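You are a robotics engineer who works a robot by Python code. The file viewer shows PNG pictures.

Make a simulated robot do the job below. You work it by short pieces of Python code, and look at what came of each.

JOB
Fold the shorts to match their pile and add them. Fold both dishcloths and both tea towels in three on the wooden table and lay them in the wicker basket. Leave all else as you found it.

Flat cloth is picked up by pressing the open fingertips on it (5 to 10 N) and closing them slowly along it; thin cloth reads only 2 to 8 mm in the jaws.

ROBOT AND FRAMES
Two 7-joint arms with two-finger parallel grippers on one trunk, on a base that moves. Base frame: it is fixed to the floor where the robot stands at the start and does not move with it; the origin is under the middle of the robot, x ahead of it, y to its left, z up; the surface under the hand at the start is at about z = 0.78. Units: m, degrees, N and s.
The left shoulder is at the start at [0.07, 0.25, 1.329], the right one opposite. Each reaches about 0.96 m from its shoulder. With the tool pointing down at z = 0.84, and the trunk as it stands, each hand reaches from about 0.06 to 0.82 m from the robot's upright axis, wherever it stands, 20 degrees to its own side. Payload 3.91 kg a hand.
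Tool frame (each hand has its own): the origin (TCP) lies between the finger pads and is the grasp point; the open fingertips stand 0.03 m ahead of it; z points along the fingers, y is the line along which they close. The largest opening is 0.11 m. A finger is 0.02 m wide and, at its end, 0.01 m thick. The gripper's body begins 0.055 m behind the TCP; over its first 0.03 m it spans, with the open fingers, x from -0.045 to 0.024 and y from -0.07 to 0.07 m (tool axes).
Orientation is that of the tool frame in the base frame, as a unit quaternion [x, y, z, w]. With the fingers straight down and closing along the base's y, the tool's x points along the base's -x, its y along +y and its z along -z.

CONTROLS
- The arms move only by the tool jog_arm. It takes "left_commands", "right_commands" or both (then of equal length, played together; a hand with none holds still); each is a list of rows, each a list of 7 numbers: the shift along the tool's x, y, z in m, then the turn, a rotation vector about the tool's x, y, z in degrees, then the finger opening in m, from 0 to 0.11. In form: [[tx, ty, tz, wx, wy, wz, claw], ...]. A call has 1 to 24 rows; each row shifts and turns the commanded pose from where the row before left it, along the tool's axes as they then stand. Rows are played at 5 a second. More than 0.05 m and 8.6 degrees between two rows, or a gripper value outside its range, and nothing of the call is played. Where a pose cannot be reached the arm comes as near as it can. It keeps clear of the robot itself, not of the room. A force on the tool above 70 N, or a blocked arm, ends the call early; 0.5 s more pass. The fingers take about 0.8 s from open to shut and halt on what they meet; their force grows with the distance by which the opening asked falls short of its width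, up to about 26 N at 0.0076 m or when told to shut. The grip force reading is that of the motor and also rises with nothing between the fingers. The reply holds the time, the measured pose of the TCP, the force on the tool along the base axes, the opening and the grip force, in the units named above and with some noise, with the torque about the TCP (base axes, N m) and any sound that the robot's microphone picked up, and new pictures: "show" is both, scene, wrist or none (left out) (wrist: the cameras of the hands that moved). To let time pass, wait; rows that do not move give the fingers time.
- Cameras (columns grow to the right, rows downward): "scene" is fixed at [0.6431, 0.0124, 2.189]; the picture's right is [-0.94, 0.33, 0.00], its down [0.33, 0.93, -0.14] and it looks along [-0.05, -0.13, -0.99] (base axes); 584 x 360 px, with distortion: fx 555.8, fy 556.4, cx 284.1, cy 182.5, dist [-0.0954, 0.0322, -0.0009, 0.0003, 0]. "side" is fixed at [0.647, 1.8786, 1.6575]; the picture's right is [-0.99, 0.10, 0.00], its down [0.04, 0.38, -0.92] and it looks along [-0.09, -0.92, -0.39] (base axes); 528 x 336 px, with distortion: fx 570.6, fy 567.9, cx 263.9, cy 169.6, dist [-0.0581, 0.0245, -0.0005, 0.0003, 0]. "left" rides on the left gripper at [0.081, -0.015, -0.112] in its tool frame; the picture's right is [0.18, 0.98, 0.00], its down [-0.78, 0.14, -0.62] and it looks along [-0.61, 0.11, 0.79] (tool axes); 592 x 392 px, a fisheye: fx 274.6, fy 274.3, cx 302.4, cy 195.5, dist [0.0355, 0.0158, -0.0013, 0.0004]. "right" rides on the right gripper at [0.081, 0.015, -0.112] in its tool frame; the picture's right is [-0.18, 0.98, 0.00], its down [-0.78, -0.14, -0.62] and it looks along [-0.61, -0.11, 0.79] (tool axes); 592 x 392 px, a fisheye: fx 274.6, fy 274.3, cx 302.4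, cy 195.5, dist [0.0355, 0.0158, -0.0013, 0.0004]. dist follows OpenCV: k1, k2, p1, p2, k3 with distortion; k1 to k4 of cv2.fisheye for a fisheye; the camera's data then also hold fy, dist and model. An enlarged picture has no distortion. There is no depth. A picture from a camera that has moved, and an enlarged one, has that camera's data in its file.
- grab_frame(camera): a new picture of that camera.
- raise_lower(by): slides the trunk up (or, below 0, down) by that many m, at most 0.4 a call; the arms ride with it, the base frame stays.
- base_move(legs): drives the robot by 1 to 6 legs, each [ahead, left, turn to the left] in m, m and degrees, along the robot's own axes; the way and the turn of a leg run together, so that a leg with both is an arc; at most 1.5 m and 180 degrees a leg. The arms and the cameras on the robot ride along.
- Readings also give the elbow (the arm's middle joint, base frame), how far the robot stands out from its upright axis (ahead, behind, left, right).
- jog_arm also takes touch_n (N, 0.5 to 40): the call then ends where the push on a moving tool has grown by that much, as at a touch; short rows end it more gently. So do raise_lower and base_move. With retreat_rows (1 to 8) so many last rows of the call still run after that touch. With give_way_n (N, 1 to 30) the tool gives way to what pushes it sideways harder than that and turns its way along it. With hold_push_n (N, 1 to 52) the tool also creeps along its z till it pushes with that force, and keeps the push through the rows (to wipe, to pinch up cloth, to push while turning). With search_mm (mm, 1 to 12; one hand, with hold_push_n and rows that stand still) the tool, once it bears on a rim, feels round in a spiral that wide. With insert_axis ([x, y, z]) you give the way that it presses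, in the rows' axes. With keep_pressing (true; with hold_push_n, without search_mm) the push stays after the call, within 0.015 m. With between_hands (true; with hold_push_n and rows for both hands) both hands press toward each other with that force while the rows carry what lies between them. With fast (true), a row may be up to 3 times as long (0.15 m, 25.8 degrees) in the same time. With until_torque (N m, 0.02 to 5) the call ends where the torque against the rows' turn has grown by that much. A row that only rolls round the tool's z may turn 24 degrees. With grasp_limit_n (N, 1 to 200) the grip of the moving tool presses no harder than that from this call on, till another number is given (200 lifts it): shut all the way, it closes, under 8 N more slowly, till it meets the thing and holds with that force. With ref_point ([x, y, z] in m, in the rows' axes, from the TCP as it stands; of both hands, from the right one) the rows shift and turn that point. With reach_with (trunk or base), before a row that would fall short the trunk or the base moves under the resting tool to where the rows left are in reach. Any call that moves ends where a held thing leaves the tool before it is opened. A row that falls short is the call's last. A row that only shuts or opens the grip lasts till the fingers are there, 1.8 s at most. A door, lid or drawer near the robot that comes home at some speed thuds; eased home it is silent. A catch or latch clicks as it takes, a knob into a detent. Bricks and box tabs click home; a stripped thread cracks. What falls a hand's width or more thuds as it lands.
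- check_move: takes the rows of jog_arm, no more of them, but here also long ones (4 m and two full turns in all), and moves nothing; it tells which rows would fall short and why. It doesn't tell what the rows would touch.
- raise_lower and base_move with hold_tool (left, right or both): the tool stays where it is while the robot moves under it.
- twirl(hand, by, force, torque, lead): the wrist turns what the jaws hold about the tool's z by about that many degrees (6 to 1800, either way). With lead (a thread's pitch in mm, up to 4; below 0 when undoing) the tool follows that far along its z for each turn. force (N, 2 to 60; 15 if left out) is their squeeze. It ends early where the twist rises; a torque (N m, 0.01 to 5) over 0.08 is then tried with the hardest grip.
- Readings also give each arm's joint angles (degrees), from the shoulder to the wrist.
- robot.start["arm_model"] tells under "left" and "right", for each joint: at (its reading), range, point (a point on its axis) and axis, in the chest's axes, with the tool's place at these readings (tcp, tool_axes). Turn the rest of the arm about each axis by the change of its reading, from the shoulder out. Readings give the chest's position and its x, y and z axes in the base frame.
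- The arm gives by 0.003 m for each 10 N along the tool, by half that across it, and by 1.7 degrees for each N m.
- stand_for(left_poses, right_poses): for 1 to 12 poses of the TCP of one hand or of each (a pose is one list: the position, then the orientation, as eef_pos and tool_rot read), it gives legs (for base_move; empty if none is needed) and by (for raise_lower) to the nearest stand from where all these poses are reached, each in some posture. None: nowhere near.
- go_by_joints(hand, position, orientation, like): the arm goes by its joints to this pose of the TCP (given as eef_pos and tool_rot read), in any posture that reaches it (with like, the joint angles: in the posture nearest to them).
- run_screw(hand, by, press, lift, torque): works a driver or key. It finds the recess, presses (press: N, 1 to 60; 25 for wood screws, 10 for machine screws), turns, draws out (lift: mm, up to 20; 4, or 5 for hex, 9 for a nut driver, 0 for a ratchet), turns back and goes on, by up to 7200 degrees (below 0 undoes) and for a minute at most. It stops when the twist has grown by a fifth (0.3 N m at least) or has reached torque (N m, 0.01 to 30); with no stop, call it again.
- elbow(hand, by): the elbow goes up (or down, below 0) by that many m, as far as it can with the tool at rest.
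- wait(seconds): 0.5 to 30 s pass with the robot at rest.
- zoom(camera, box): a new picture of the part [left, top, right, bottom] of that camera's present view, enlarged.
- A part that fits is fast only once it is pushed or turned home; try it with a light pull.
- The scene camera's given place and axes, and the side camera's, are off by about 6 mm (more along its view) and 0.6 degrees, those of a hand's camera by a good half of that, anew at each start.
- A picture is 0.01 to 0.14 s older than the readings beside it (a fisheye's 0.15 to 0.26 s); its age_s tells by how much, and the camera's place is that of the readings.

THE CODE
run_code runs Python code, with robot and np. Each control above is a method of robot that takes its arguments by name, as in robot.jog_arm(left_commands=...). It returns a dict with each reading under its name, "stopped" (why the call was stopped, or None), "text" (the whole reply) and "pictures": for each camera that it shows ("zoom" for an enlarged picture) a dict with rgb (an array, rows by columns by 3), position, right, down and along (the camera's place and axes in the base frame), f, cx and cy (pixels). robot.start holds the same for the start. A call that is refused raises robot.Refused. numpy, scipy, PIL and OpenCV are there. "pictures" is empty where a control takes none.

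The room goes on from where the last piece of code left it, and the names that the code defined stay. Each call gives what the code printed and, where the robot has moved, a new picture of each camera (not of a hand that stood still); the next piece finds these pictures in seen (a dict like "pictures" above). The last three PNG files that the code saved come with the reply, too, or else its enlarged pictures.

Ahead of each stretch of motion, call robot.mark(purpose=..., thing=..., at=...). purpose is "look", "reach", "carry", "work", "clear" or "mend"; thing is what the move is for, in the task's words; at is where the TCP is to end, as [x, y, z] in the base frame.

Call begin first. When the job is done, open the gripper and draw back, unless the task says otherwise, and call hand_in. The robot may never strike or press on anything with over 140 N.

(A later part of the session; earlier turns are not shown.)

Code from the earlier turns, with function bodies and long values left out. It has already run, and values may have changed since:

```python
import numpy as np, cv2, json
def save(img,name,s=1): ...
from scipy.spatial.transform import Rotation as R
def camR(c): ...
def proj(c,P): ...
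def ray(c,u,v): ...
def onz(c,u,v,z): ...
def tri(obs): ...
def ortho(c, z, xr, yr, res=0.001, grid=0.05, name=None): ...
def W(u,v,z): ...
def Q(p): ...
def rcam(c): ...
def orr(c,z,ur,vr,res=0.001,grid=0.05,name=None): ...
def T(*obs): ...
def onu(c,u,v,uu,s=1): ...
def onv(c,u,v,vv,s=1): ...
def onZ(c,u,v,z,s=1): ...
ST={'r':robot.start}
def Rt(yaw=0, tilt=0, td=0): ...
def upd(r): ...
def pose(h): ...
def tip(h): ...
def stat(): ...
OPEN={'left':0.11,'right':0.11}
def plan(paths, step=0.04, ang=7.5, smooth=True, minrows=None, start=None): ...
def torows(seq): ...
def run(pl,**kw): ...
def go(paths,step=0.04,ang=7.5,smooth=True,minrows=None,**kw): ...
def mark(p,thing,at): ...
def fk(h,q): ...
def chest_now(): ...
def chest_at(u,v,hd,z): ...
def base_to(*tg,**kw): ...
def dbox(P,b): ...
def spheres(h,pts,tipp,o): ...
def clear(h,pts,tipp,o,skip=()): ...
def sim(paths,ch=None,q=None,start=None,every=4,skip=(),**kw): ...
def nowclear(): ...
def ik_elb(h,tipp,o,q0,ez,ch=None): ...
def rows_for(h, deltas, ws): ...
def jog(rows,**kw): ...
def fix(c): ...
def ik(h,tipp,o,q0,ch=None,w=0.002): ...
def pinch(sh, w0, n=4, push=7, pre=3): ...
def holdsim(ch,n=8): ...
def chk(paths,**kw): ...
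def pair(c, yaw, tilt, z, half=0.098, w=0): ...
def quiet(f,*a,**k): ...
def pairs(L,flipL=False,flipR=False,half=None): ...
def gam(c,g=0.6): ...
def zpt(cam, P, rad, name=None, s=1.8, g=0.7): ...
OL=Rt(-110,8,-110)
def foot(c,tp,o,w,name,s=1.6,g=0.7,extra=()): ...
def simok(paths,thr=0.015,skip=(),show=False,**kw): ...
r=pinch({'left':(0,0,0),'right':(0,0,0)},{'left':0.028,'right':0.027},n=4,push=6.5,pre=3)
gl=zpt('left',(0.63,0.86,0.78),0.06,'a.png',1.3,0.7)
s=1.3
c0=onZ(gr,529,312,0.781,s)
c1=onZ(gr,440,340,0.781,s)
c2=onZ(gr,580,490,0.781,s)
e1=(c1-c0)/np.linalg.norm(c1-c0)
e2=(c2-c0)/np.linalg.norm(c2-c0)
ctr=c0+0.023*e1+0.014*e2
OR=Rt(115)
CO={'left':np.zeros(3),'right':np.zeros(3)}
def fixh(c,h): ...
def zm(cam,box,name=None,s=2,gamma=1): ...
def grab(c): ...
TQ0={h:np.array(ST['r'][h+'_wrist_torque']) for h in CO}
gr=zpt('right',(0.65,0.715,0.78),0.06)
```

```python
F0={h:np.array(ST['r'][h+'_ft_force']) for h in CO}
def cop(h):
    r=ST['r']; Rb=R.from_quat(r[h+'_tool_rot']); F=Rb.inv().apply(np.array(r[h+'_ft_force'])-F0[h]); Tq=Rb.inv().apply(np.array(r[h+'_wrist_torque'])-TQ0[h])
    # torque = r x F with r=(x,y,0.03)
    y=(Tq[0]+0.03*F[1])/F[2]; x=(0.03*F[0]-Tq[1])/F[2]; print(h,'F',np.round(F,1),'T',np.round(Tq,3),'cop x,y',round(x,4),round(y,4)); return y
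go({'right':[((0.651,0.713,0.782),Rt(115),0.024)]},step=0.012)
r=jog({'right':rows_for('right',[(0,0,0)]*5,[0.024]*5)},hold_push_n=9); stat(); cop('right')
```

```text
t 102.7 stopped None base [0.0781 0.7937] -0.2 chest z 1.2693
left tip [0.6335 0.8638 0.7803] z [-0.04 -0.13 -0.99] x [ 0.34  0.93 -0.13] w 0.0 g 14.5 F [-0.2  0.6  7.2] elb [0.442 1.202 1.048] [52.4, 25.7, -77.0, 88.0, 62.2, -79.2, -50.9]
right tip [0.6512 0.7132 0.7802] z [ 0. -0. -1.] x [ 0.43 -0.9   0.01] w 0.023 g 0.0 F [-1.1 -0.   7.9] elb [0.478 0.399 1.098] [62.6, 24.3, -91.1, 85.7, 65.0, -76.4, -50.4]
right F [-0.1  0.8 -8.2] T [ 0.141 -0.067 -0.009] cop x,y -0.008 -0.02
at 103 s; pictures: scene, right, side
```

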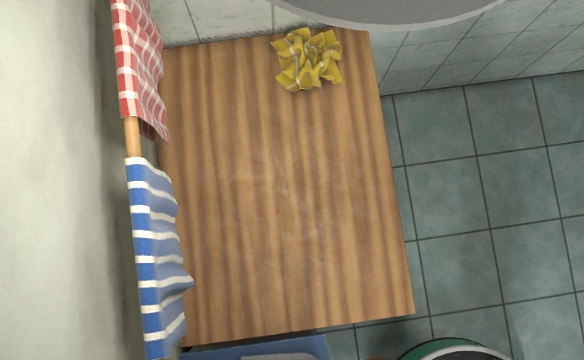

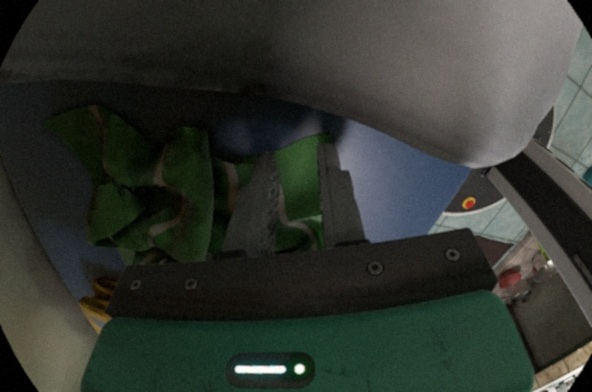

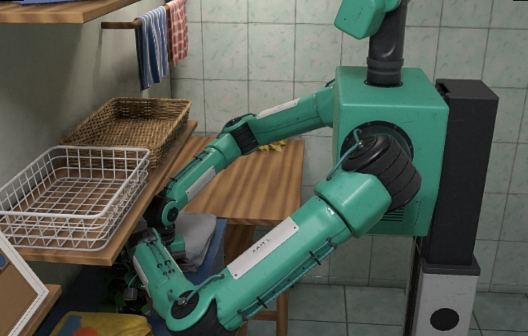

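```python
def level(h,push=9,maxit=3,gain=1.5,tol=0.009):
    for i in range(maxit):
        y=cop(h)
        if abs(y)<tol: return True
        w=OPEN[h]; a=float(np.clip(-y/(w/2+0.005),-1,1)*gain)
        jog({h:[[0,0,0,a,0,0,w]]+[[0,0,0,0,0,0,w]]*2},hold_push_n=push)
    return abs(cop(h))<tol
print(level('right')); stat()
```

```text
right F [-0.1  0.8 -8.2] T [ 0.141 -0.067 -0.009] cop x,y -0.008 -0.02
right F [ 0.6  2.2 -9.4] T [-0.148 -0.11  -0.018] cop x,y -0.0134 0.0086
True
t 103.5 stopped None base [0.0782 0.7937] -0.2 chest z 1.2693
left tip [0.6335 0.8638 0.7803] z [-0.04 -0.13 -0.99] x [ 0.34  0.93 -0.13] w 0.0 g 15.1 F [0.1 0.6 6.3] elb [0.442 1.202 1.048] [52.4, 25.7, -77.0, 88.0, 62.2, -79.2, -50.9]
right tip [0.6518 0.7135 0.7803] z [ 0.02  0.01 -1.  ] x [ 0.43 -0.9   0.  ] w 0.0232 g 1.3 F [-2.3 -1.3  9.1] elb [0.477 0.396 1.097] [62.4, 24.7, -91.0, 86.5, 64.1, -75.6, -50.0]
at 104 s; pictures: scene, side
```

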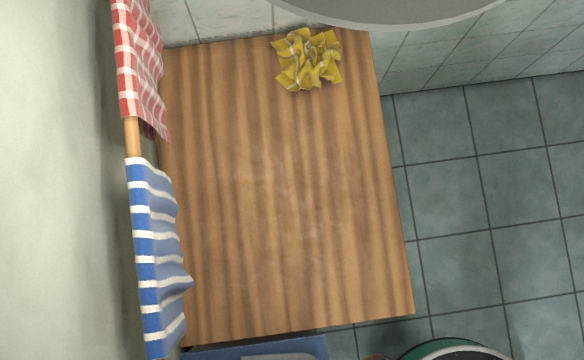

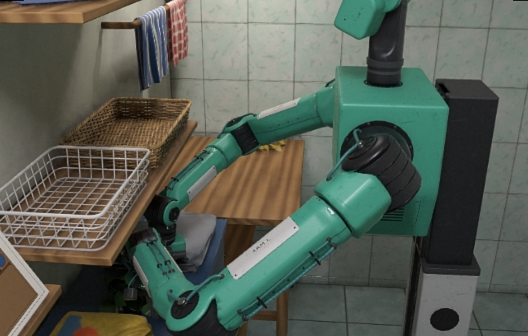

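```python
r=pinch({'right':(0,0,0)},0.024,n=5,push=9,pre=0); stat()
gr=zpt('right',(0.65,0.715,0.78),0.06,'b.png',1.3,0.7)
```

```text
t 106.1 stopped None base [0.0782 0.7937] -0.2 chest z 1.2693
left tip [0.6335 0.8638 0.7803] z [-0.04 -0.13 -0.99] x [ 0.34  0.93 -0.13] w 0.0 g 15.0 F [0.  0.5 6.1] elb [0.442 1.202 1.048] [52.4, 25.7, -77.0, 88.0, 62.2, -79.2, -50.9]
right tip [0.6517 0.7138 0.78  ] z [ 0.03  0.01 -1.  ] x [ 0.43 -0.91  0.01] w 0.0 g 20.5 F [-0.8  0.6  8.5] elb [0.476 0.395 1.097] [62.3, 24.9, -91.0, 86.9, 63.6, -75.3, -49.6]
at 106 s; pictures: scene, right, side, b.png
```

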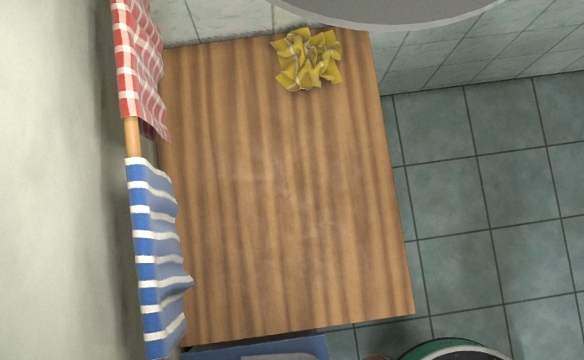

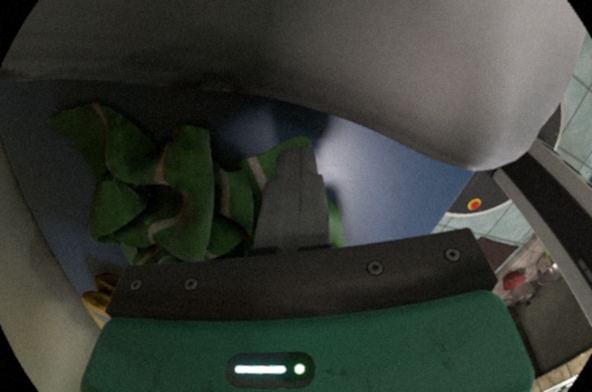

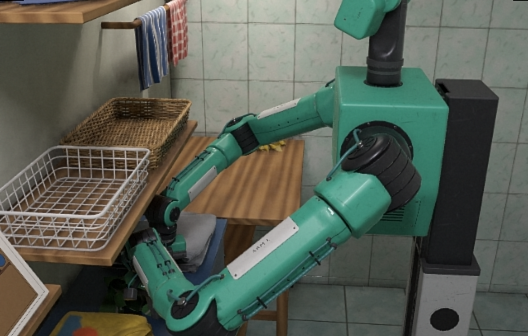

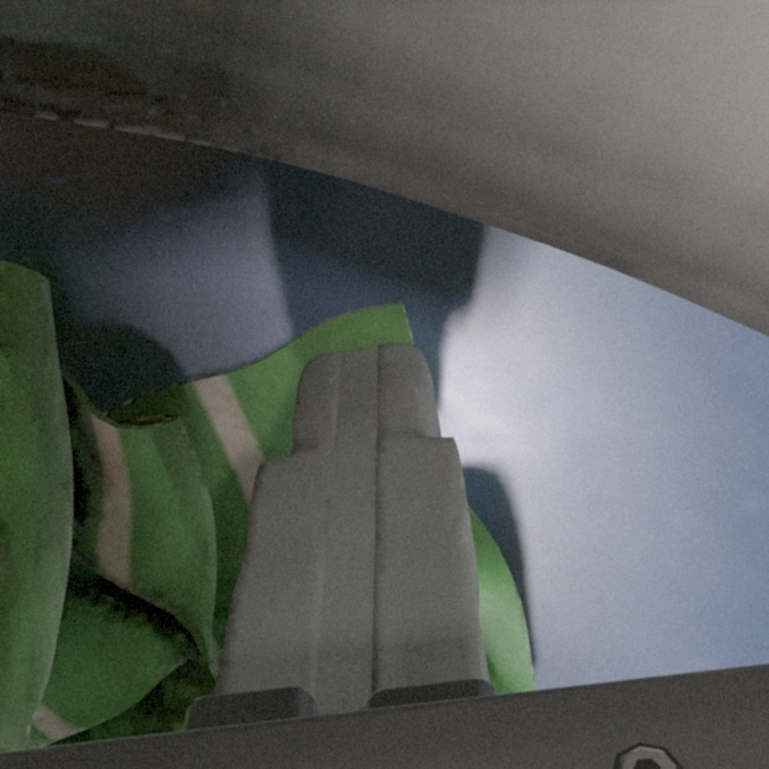

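```python
s=1.3
c0=onZ(gr,403,304,0.781,s); c1=onZ(gr,300,338,0.781,s); c2=onZ(gr,412,345,0.781,s); print(c0,c1,c2,tip('right'))
e1=np.array([0.906,0.423,0]); e2=np.array([-0.423,0.906,0])
ctr=c0+0.0105*e1+0.014*e2; print(ctr)
OR=Rt(115)*R.from_euler('x',2.0,degrees=True)
mark('mend','green dishcloth',tuple(ctr+[0,0,0.03]))
go({'right':[(tip('right')+[0,0,0.007],OR,0.008),(ctr+[0,0,0.008],OR,0.028)]},step=0.01,minrows=[1,2])
TQ0['right']=np.array(ST['r']['right_wrist_torque']); F0['right']=np.array(ST['r']['right_ft_force'])
gr=zpt('right',(0.65,0.715,0.78),0.06); foot(gr,ctr,OR,0.028,'b.png')
```

```text
[0.6525 0.6954 0.781 ] [0.6672 0.7058 0.781 ] [0.6491 0.702  0.781 ] [0.6517 0.7138 0.78  ]
[0.6561 0.7125 0.781 ]
at 107 s; pictures: scene, right, side, b.png
```

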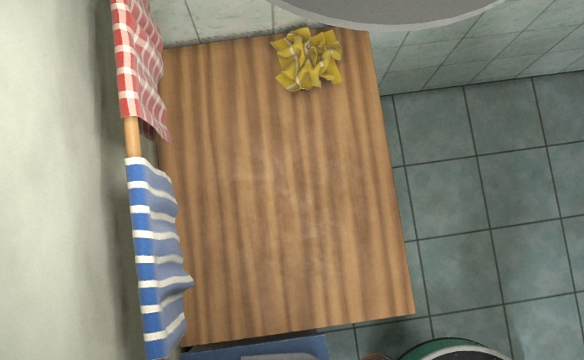

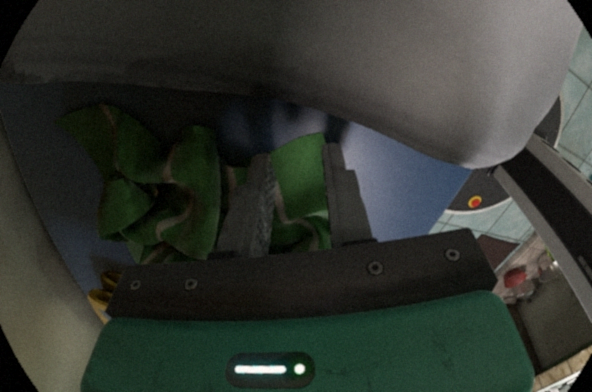

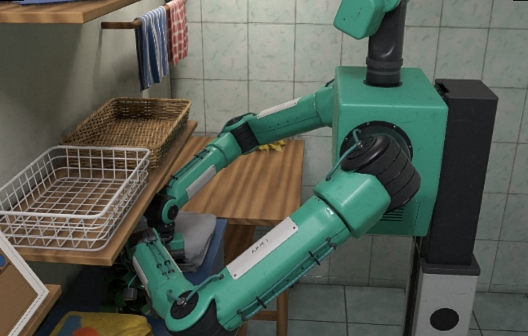

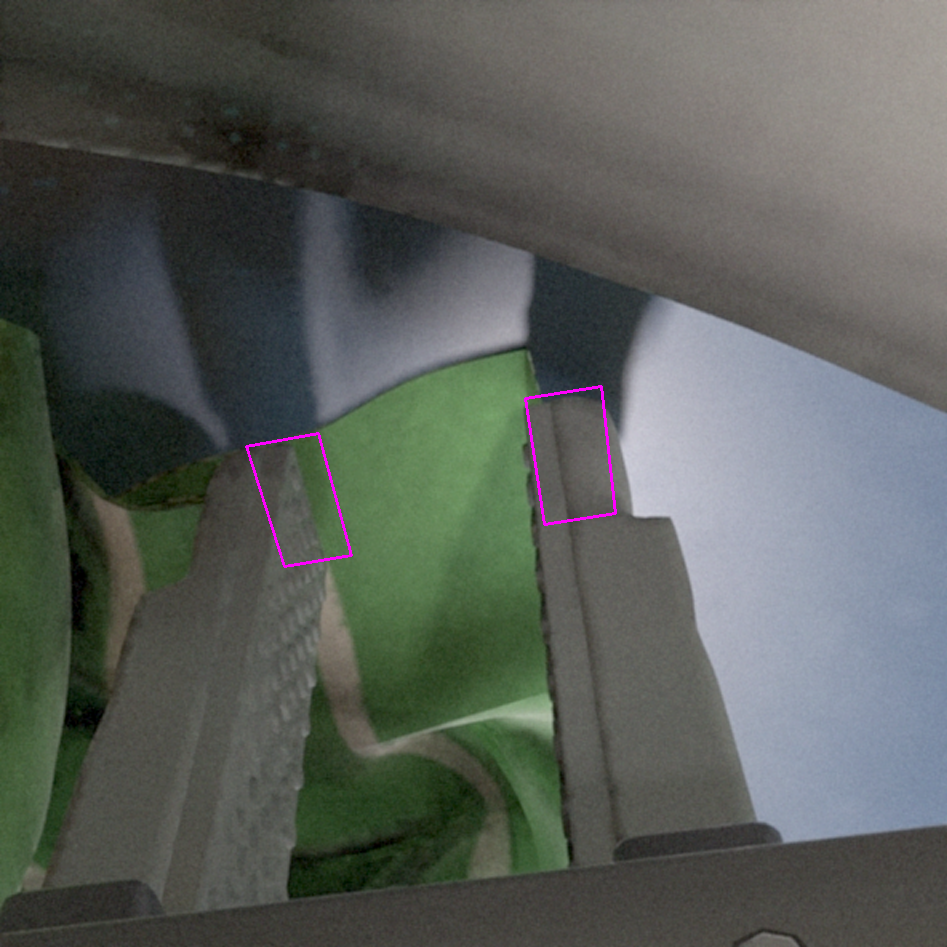

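```python
c0=onZ(gr,528,349,0.781,1.6); a=np.radians(33); e1=np.array([np.cos(a),np.sin(a),0]); e2=np.array([-np.sin(a),np.cos(a),0])
ctr=c0+0.0095*e1+0.014*e2; print(c0,ctr)
OR=Rt(123)*R.from_euler('x',2.0,degrees=True)
go({'right':[(ctr+[0,0,0.007],OR,0.028),(ctr+[0,0,0.0005],OR,0.028)]},step=0.01,ang=8.4)
r=jog({'right':rows_for('right',[(0,0,0)]*4,[0.028]*4)},hold_push_n=7); stat(); cop('right')
gr=zpt('right',(0.65,0.715,0.78),0.06,'b.png',1.3)
```

```text
[0.6493 0.6906 0.781 ] [0.6496 0.7075 0.781 ]
t 108.8 stopped None base [0.0782 0.7937] -0.2 chest z 1.2692
left tip [0.6335 0.8639 0.7803] z [-0.04 -0.13 -0.99] x [ 0.34  0.93 -0.13] w 0.0 g 15.1 F [-0.   0.6  6.5] elb [0.442 1.202 1.048] [52.3, 25.7, -77.0, 88.1, 62.2, -79.2, -50.9]
right tip [0.6491 0.7078 0.7793] z [ 0.03  0.02 -1.  ] x [ 0.55 -0.84  0.  ] w 0.028 g 0.3 F [-0.2 -1.7  8.7] elb [0.474 0.387 1.099] [62.5, 26.0, -91.6, 87.8, 64.0, -74.2, -57.6]
right F [ 1.3  0.4 -9.2] T [-0.041 -0.006  0.   ] cop x,y -0.0049 0.003
at 109 s; pictures: scene, right, side, b.png
```

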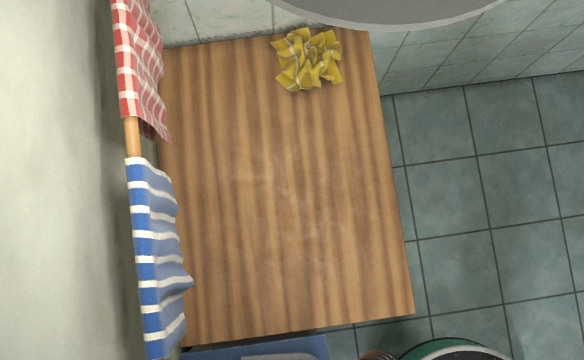

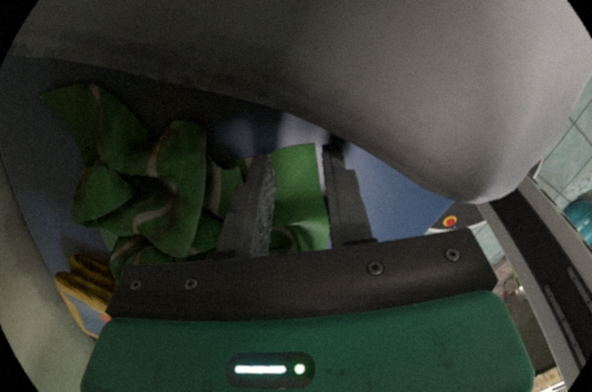

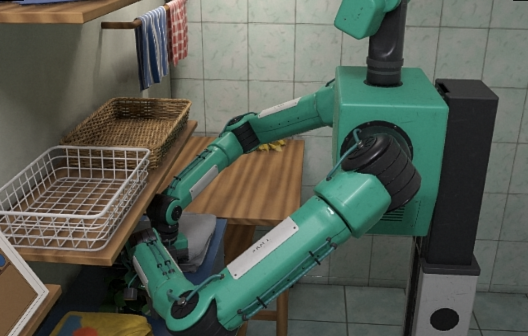

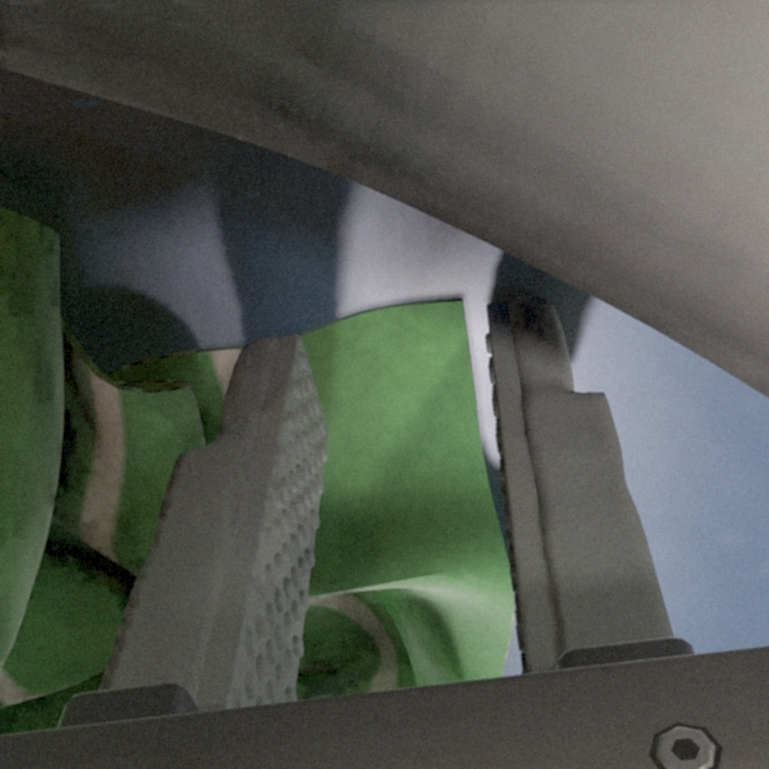

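```python
r=pinch({'right':(0,0,0)},0.028,n=5,push=7,pre=0); stat()
gr=zpt('right',(0.65,0.715,0.78),0.05,'b.png',1.3,0.7)
```

```text
t 111.4 stopped None base [0.0782 0.7937] -0.2 chest z 1.2691
left tip [0.6335 0.8639 0.7803] z [-0.04 -0.13 -0.99] x [ 0.34  0.93 -0.13] w 0.0 g 14.6 F [-0.   0.6  6.3] elb [0.442 1.202 1.048] [52.4, 25.7, -77.0, 88.1, 62.2, -79.2, -50.9]
right tip [0.6494 0.7082 0.7798] z [ 0.03  0.02 -1.  ] x [ 0.55 -0.84 -0.  ] w 0.002 g 26.5 F [-0.   0.1  7.8] elb [0.473 0.386 1.099] [62.4, 26.2, -91.5, 88.0, 63.7, -74.0, -57.6]
at 111 s; pictures: scene, right, side, b.png
```

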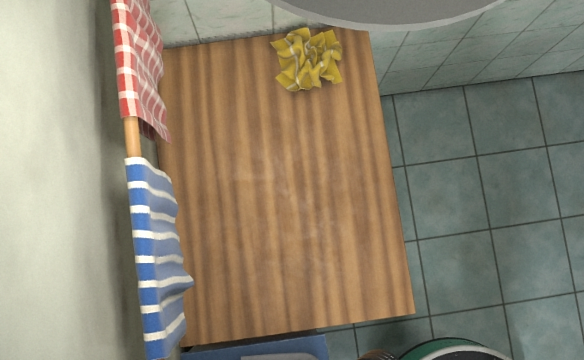

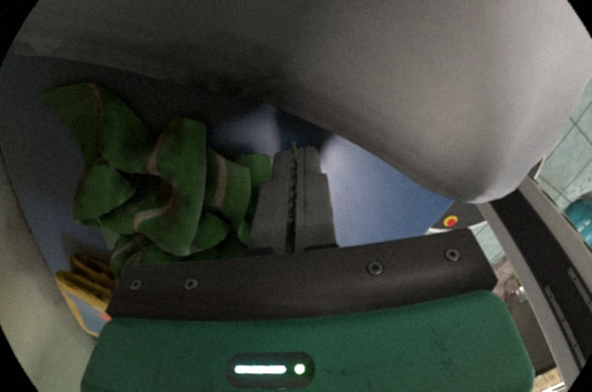

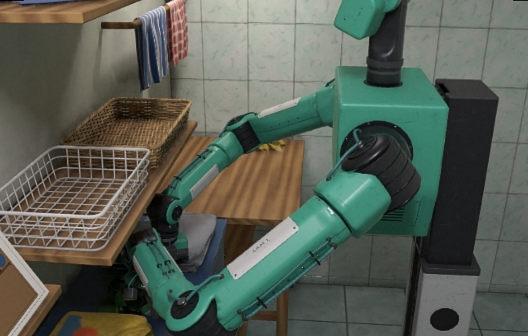

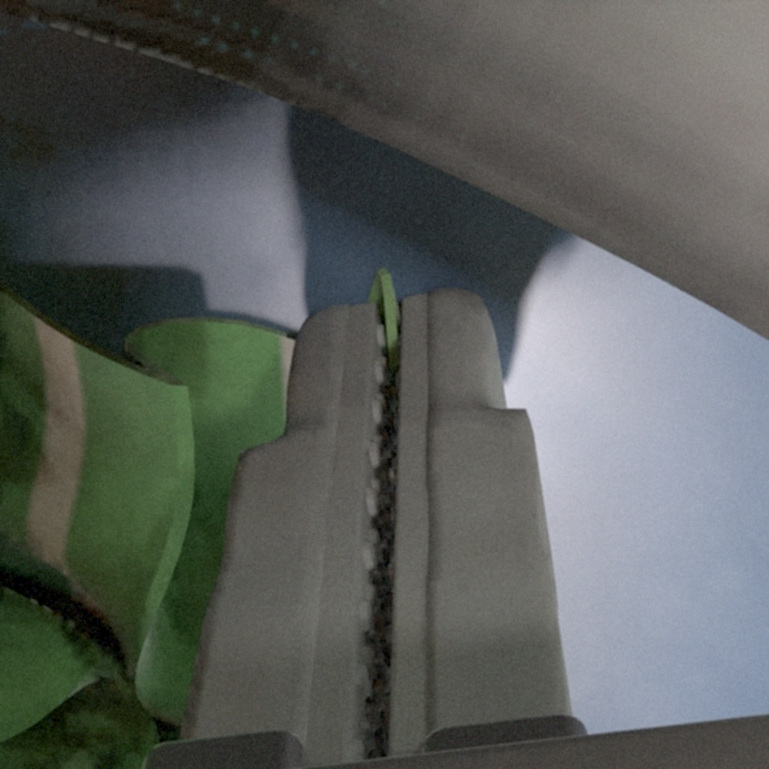

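```python
OL=Rt(-110)*R.from_euler('x',-2.0,degrees=True); print(OL.apply([0,1,0]))
mark('mend','green dishcloth',(0.634,0.866,0.825))
go({'left':[((0.633,0.865,0.792),Rt(-110,4,-110),0.0)]},step=0.012)
gl=zpt('left',(0.63,0.865,0.78),0.06,'a.png',1.3); stat()
```

```text
[ 0.9391 -0.3418  0.0349]
t 112.0 stopped None base [0.0782 0.7937] -0.2 chest z 1.269
left tip [0.6328 0.8647 0.7892] z [-0.02 -0.07 -1.  ] x [ 0.33  0.94 -0.07] w 0.0 g 14.8 F [-0.2  0.5  0.5] elb [0.448 1.197 1.053] [53.6, 25.1, -78.0, 89.4, 60.3, -82.3, -47.7]
right tip [0.6495 0.7082 0.7798] z [ 0.03  0.02 -1.  ] x [ 0.55 -0.84 -0.  ] w 0.002 g 26.2 F [-0.4  0.2  8.1] elb [0.473 0.386 1.099] [62.5, 26.2, -91.5, 88.1, 63.8, -74.0, -57.6]
at 112 s; pictures: scene, left, side, a.png
```

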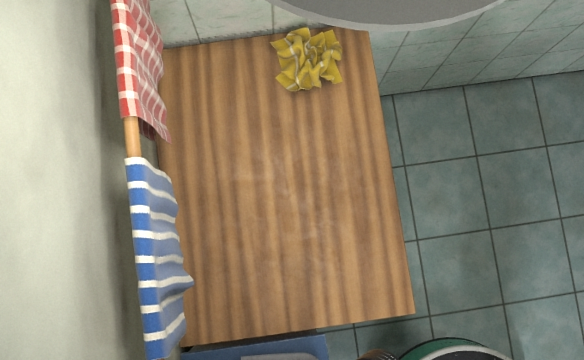

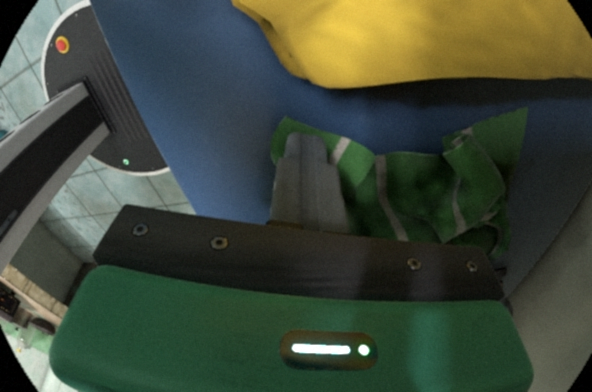

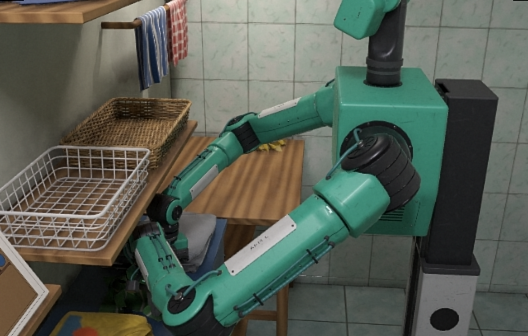

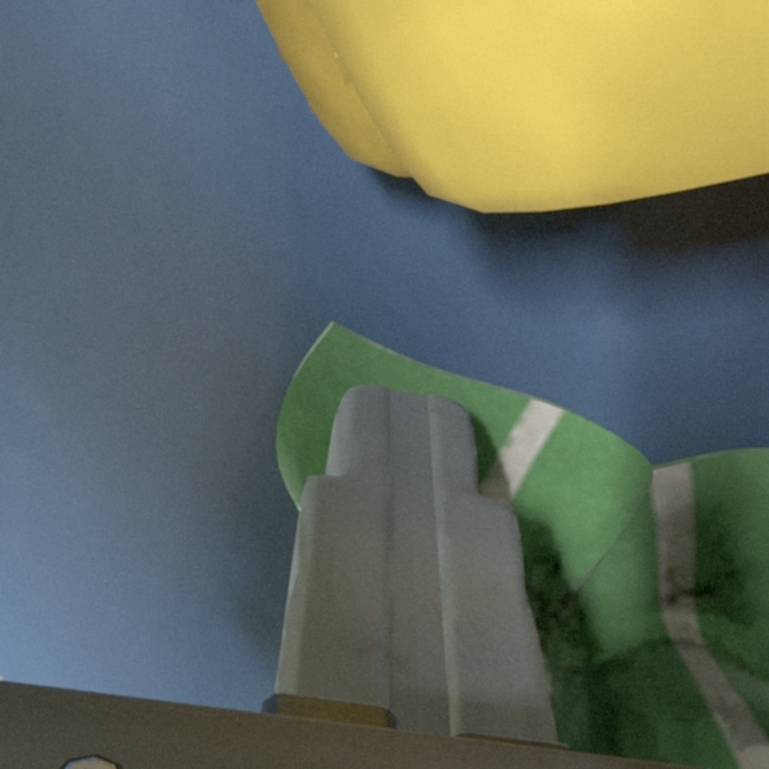

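```python
s=1.3
print([onZ(gl,a,b,0.786,s) for a,b in ((332,322),(278,440),(300,510),(545,405))])
ed=onZ(gl,278,440,0.786,s); e1=np.array([0.94,-0.342,0]); e2=np.array([-0.342,-0.94,0])
ctr=ed+0.0105*e1-0.002*e2; ctr[2]=0.781; print(ctr)
OL=Rt(-110)*R.from_euler('x',-1.7,degrees=True)
go({'left':[((ctr[0],ctr[1],0.80),OL,0.035)]},step=0.008)
TQ0['left']=np.array(ST['r']['left_wrist_torque']); F0['left']=np.array(ST['r']['left_ft_force'])
gl=zpt('left',(0.63,0.865,0.78),0.06); foot(gl,ctr,OL,0.035,'a.png',1.3)
go({'left':[(ctr,OL,0.035)]},step=0.01)
r=jog({'left':rows_for('left',[(0,0,0)]*4,[0.035]*4)},hold_push_n=7); stat(); cop('left')
gl=zpt('left',(0.63,0.865,0.78),0.06,'b.png',1.3)
```

```text
[array([0.6249, 0.8869, 0.786 ]), array([0.6114, 0.8673, 0.786 ]), array([0.6118, 0.8524, 0.786 ]), array([0.6568, 0.8671, 0.786 ])]
[0.622  0.8656 0.781 ]
t 114.7 stopped None base [0.0782 0.7937] -0.2 chest z 1.2692
left tip [0.622  0.8655 0.7789] z [ 0.02 -0.01 -1.  ] x [ 0.34  0.94 -0.  ] w 0.0349 g 0.1 F [-1.   0.6  6.6] elb [0.447 1.194 1.049] [53.1, 24.7, -80.4, 91.3, 55.3, -83.0, -44.4]
right tip [0.6494 0.7082 0.7798] z [ 0.03  0.02 -1.  ] x [ 0.55 -0.84 -0.  ] w 0.002 g 26.0 F [-0.1 -0.   8.5] elb [0.473 0.386 1.099] [62.4, 26.2, -91.5, 88.0, 63.7, -74.0, -57.6]
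left F [ 0.5 -0.7 -6.3] T [-0.057  0.022  0.001] cop x,y 0.0011 0.0124
at 115 s; pictures: scene, left, side, a.png, b.png
```

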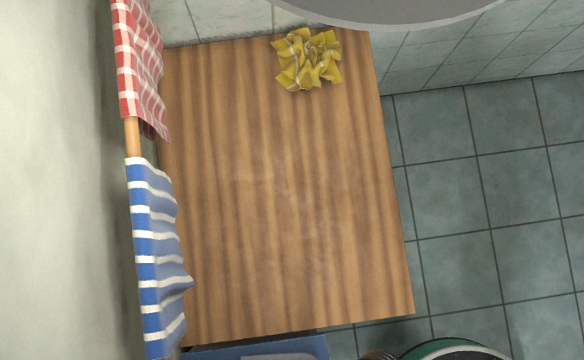

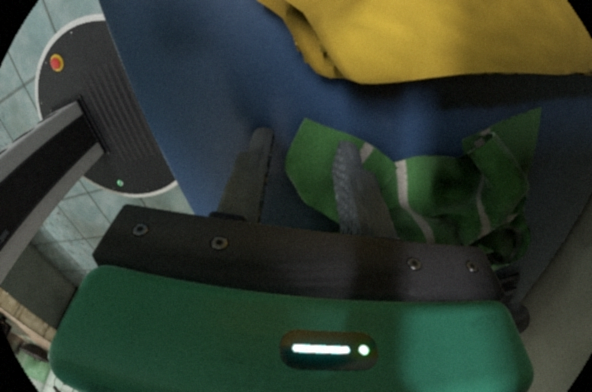

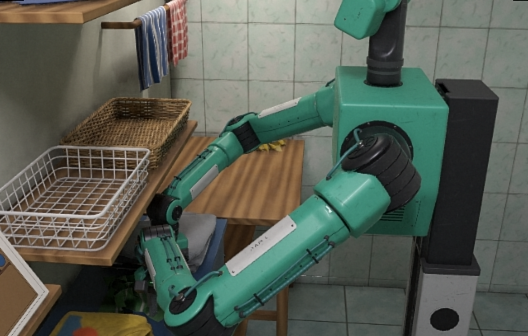

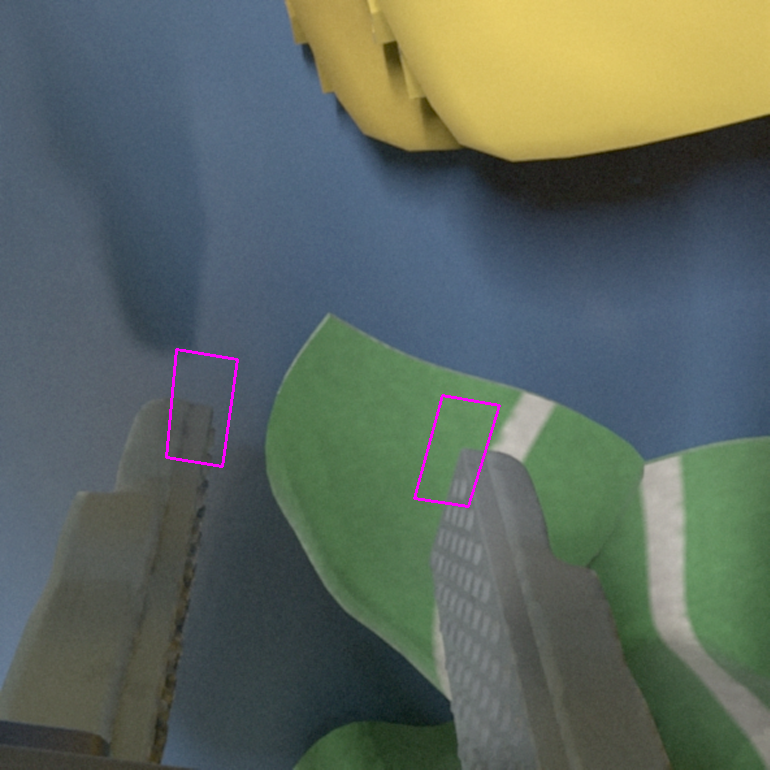

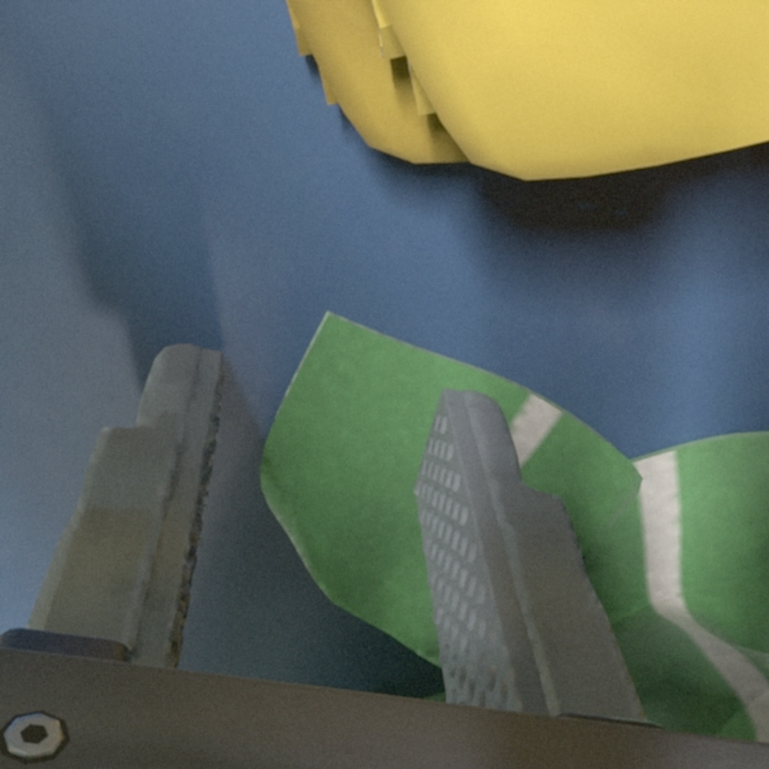

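```python
r=pinch({'left':(0,0,0)},0.035,n=6,push=7,pre=0); stat()
gl=zpt('left',(0.625,0.865,0.78),0.05,'b.png',1.3,0.7)
P={'left':[((0.61,0.875,0.80),Rt(-105,10),0),((0.555,0.895,0.87),Rt(-95,25),0),((0.51,0.905,0.98),Rt(-90,35),0),((0.50,0.91,1.10),Rt(-90,40),0)],
   'right':[((0.625,0.708,0.80),Rt(112,10),0),((0.56,0.695,0.87),Rt(98,25),0),((0.51,0.68,0.98),Rt(90,35),0),((0.50,0.675,1.10),Rt(90,40),0)]}
simok(P,show=True,step=0.03)
```

```text
t 120.2 stopped None base [0.0782 0.7937] -0.2 chest z 1.2691
left tip [0.6225 0.8656 0.7793] z [ 0.03 -0.01 -1.  ] x [ 0.34  0.94 -0.  ] w 0.0024 g 26.1 F [-0.1  0.4  5.5] elb [0.445 1.195 1.049] [53.0, 24.8, -80.3, 91.5, 55.1, -82.9, -44.4]
right tip [0.6494 0.7082 0.7798] z [ 0.03  0.02 -1.  ] x [ 0.55 -0.84 -0.  ] w 0.002 g 26.3 F [-0.3 -0.1  9. ] elb [0.473 0.386 1.099] [62.4, 26.2, -91.5, 88.0, 63.7, -74.0, -57.6]
l 0 [0.62 0.87 0.78] e0.000 elb [0.45 1.19 1.05] [ 53  25 -80  91  55 -83 -45] (0.045, 'shelf', 'wrist')
l 3 [0.6  0.88 0.81] e0.000 elb [0.43 1.23 1.05] [ 51  30 -80 106  42 -84 -28] (0.047, 'shelf', 'wrist')
l 6 [0.56 0.9  0.87] e0.000 elb [0.4  1.26 1.05] [ 49  35 -80 123  29 -92 -13] (0.097, 'shelf', 'body')
l 9 [0.52 0.9  0.93] e0.000 elb [0.4  1.27 1.06] [  50   36  -79  135   26 -101   -7] (0.097, 'shelf', 'body')
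l 12 [0.51 0.91 1.  ] e0.000 elb [0.43 1.26 1.08] [  55   35  -77  143   28 -110   -1] (0.107, 'shelf', 'body')
l 15 [0.5  0.91 1.08] e0.020 elb [0.48 1.24 1.15] [  69   32  -76  144   42 -115    5] (0.112, 'shelf', 'elbow')
l 16 [0.5  0.91 1.1 ] e0.024 elb [0.49 1.24 1.18] [  75   31  -76  144   48 -115    8] (0.11, 'baskets', 'fore')
left worst (0.04, 'shelf', 'wrist', 1)
r 0 [0.65 0.71 0.78] e0.000 elb [0.47 0.39 1.1 ] [ 62  26 -91  87  64 -74 -58] (0.023, 'shelf', 'fore')
r 3 [0.61 0.71 0.81] e0.000 elb [0.45 0.36 1.09] [ 60  31 -91 105  47 -78 -30] (0.04, 'shelf', 'wrist')
r 6 [0.56 0.7  0.87] e0.000 elb [0.43 0.33 1.09] [ 58  36 -90 123  33 -87 -10] (0.094, 'shelf', 'body')
r 9 [0.52 0.68 0.93] e0.000 elb [0.43 0.31 1.1 ] [ 59  38 -88 135  29 -97  -1] (0.096, 'shelf', 'body')
r 12 [0.51 0.68 1.  ] e0.000 elb [0.44 0.32 1.12] [  63   37  -85  144   32 -106    5] (0.107, 'shelf', 'body')
r 15 [0.5  0.68 1.08] e0.023 elb [0.47 0.35 1.14] [  68   33  -74  144   42 -115    3] (0.083, 'baskets', 'elbow')
r 16 [0.5  0.68 1.1 ] e0.027 elb [0.48 0.35 1.18] [  74   32  -75  144   48 -115    6] (0.07, 'baskets', 'elbow')
right worst (0.023, 'shelf', 'fore', 0)

left hand would fall short: row 13, 14, 15, 16 (row 13: joint 4 at its end (1 is at the shoulder); short by 0.012 m and 1.0 degrees; the last pose is in reach with the trunk moved by -0.15 m; with reach_with the robot looks for a place from which the rows are in reach)
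right hand would fall short: row 13, 14, 15, 16 (row 13: joint 4 at its end (1 is at the shoulder); short by 0.015 m and 1.0 degrees; the last pose is in reach with the trunk moved by -0.15 m; with reach_with the robot looks for a place from which the rows are in reach)
NOT OK
at 120 s; pictures: scene, left, side, b.png
```

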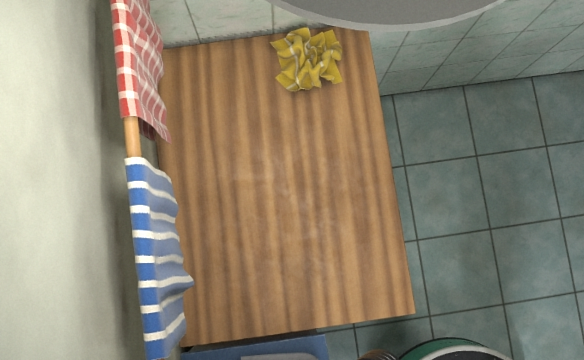

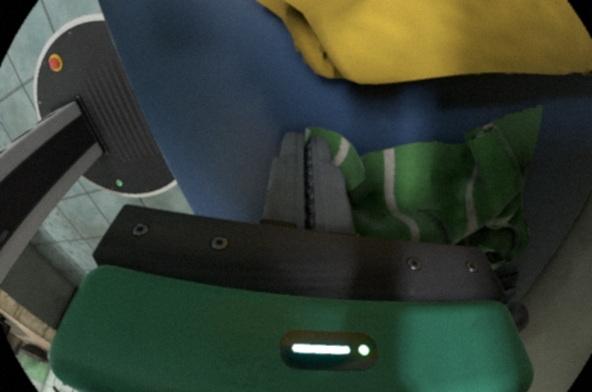

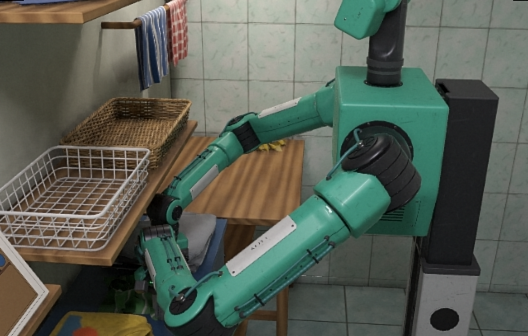

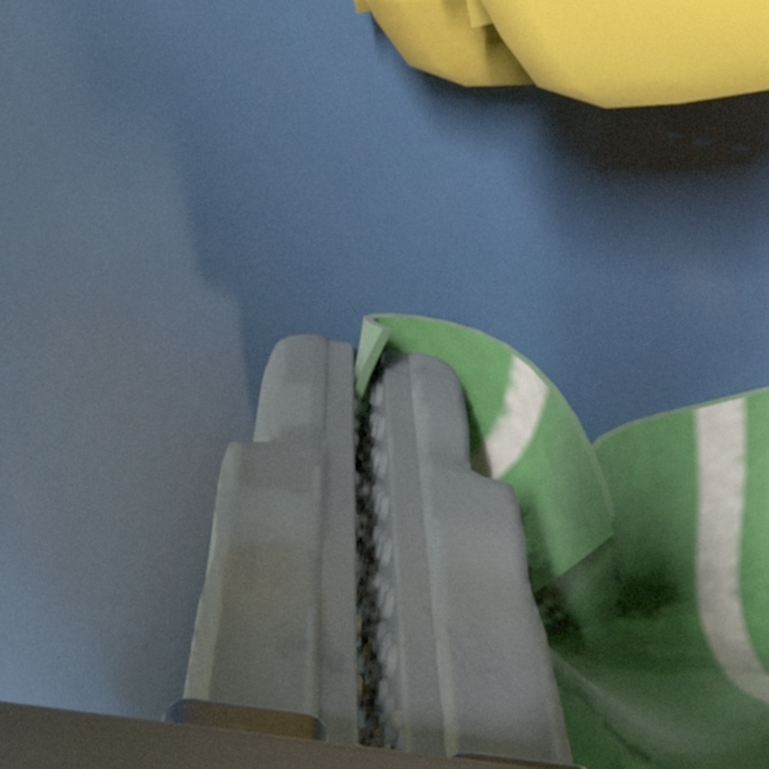

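```python
P={'left':[((0.61,0.872,0.80),Rt(-105,10),0),((0.56,0.89,0.86),Rt(-95,25),0),((0.53,0.90,0.92),Rt(-90,30),0)],
   'right':[((0.625,0.708,0.80),Rt(112,10),0),((0.562,0.697,0.86),Rt(98,25),0),((0.53,0.685,0.92),Rt(90,30),0)]}
if simok(P,step=0.025):
    mark('carry','green dishcloth',(0.515,0.90,1.15))
    go(P,step=0.025); stat()
    if min(ST['r']['left_width'],ST['r']['right_width'])>0.0005:
        r=upd(robot.raise_lower(by=0.2)); stat()
    gl=zpt('left',(0.53,0.79,1.0),0.25,'a.png',1.4); gr=zpt('right',(0.53,0.79,1.0),0.25,'b.png',1.4)
```

```text
left worst (0.04, 'shelf', 'wrist', 1) | right worst (0.023, 'shelf', 'fore', 0)
t 122.5 stopped None base [0.0782 0.7937] -0.2 chest z 1.269
left tip [0.5298 0.9001 0.9179] z [ 0.5   0.   -0.86] x [0. 1. 0.] w 0.0024 g 25.8 F [-0.7 -1.   0.1] elb [0.401 1.266 1.052] [48.9, 36.2, -79.3, 133.0, 25.0, -99.4, -5.4]
right tip [0.5298 0.6844 0.9169] z [ 0.5  -0.   -0.87] x [-0.01 -1.    0.  ] w 0.002 g 26.3 F [ 0.2  0.5 -0.1] elb [0.426 0.315 1.098] [58.4, 37.9, -89.1, 133.2, 29.0, -95.2, 2.2]
t 125.7 stopped None base [0.0782 0.7937] -0.2 chest z 1.4691
left tip [0.5303 0.9008 1.1167] z [ 0.5   0.   -0.87] x [0. 1. 0.] w 0.0024 g 26.3 F [-0.5 -0.6 -0.1] elb [0.403 1.266 1.254] [49.3, 36.4, -79.9, 133.0, 25.1, -99.1, -5.0]
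right tip [0.5309 0.6847 1.1159] z [ 0.5  -0.   -0.87] x [-0. -1.  0.] w 0.002 g 26.2 F [ 0.4  0.1 -0.4] elb [0.426 0.315 1.297] [58.3, 37.9, -89.1, 133.1, 29.0, -95.1, 2.1]
at 127 s; pictures: scene, right, left, side, a.png, b.png
```

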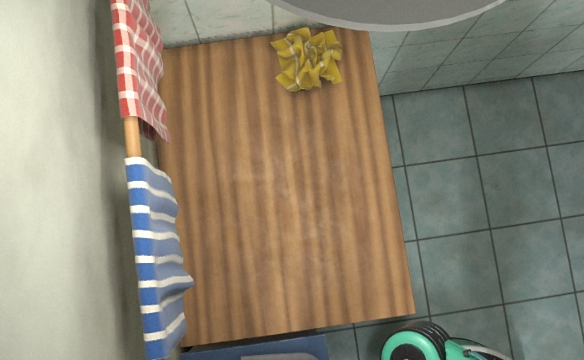

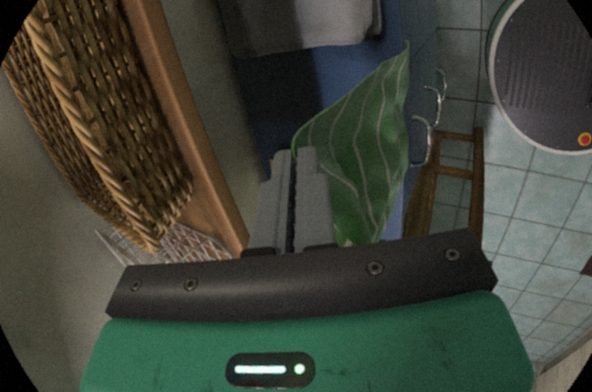

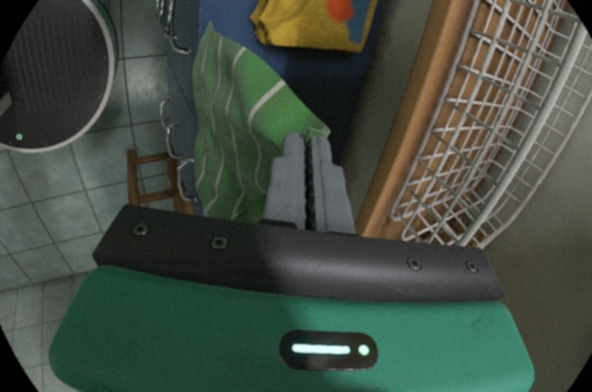

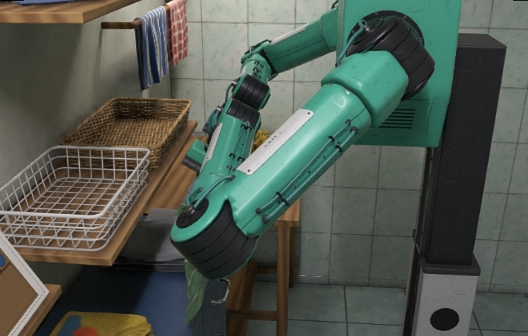

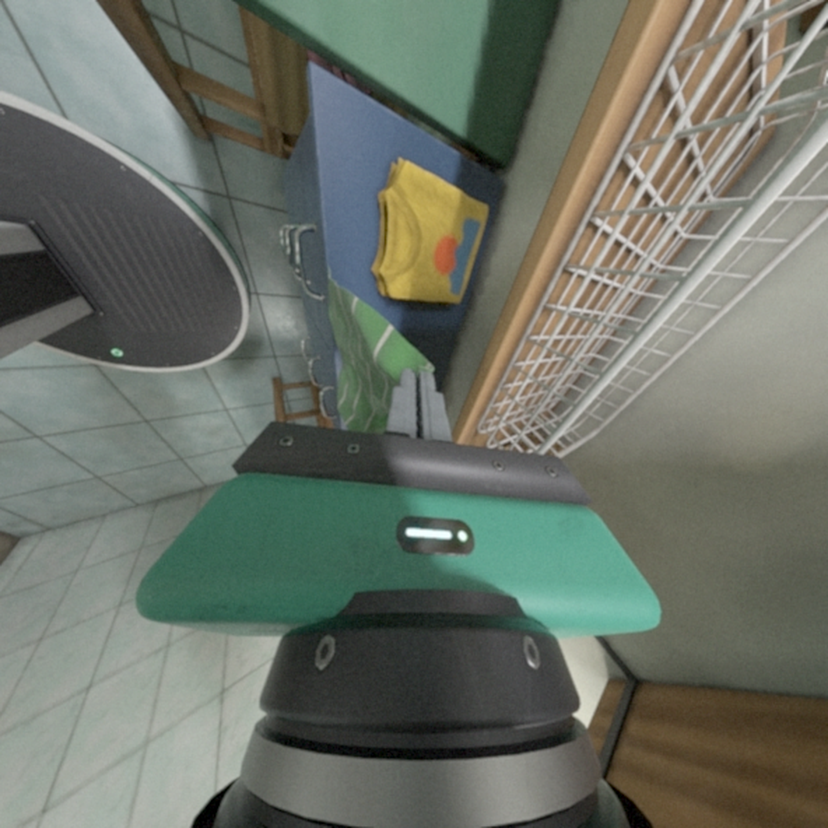

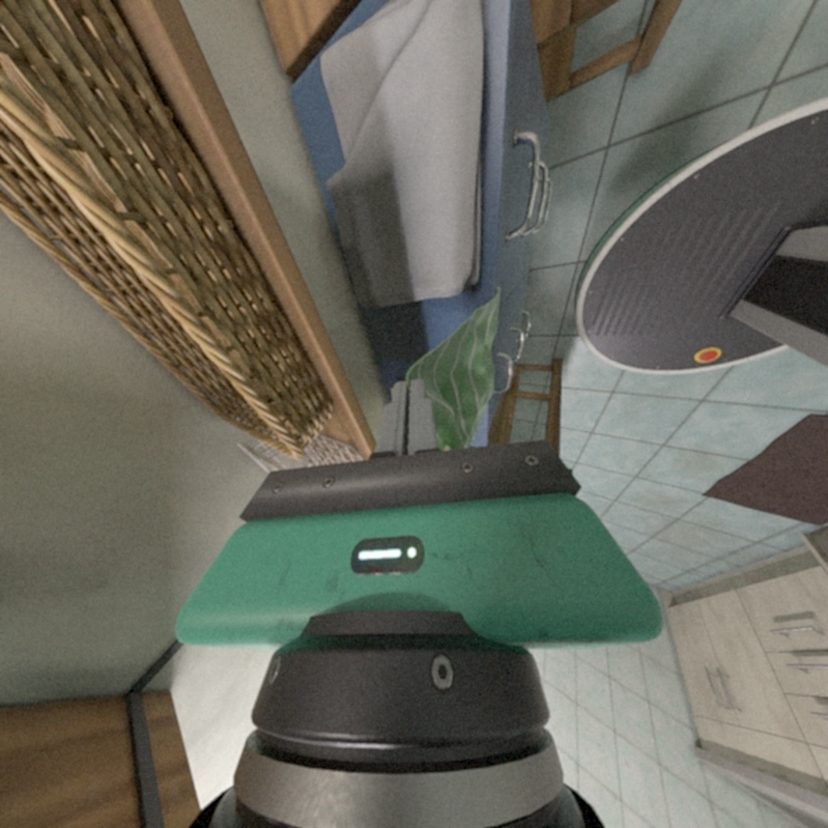

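```python
gl=zm('left',[150,0,370,230],'a.png',1.5,0.7); gr=zm('right',[250,20,470,250],'b.png',1.5,0.7); gs=zm('side',[160,250,250,336],'c.png',1.5,0.7)
```

```text
at 128 s; pictures: a.png, b.png, c.png
```

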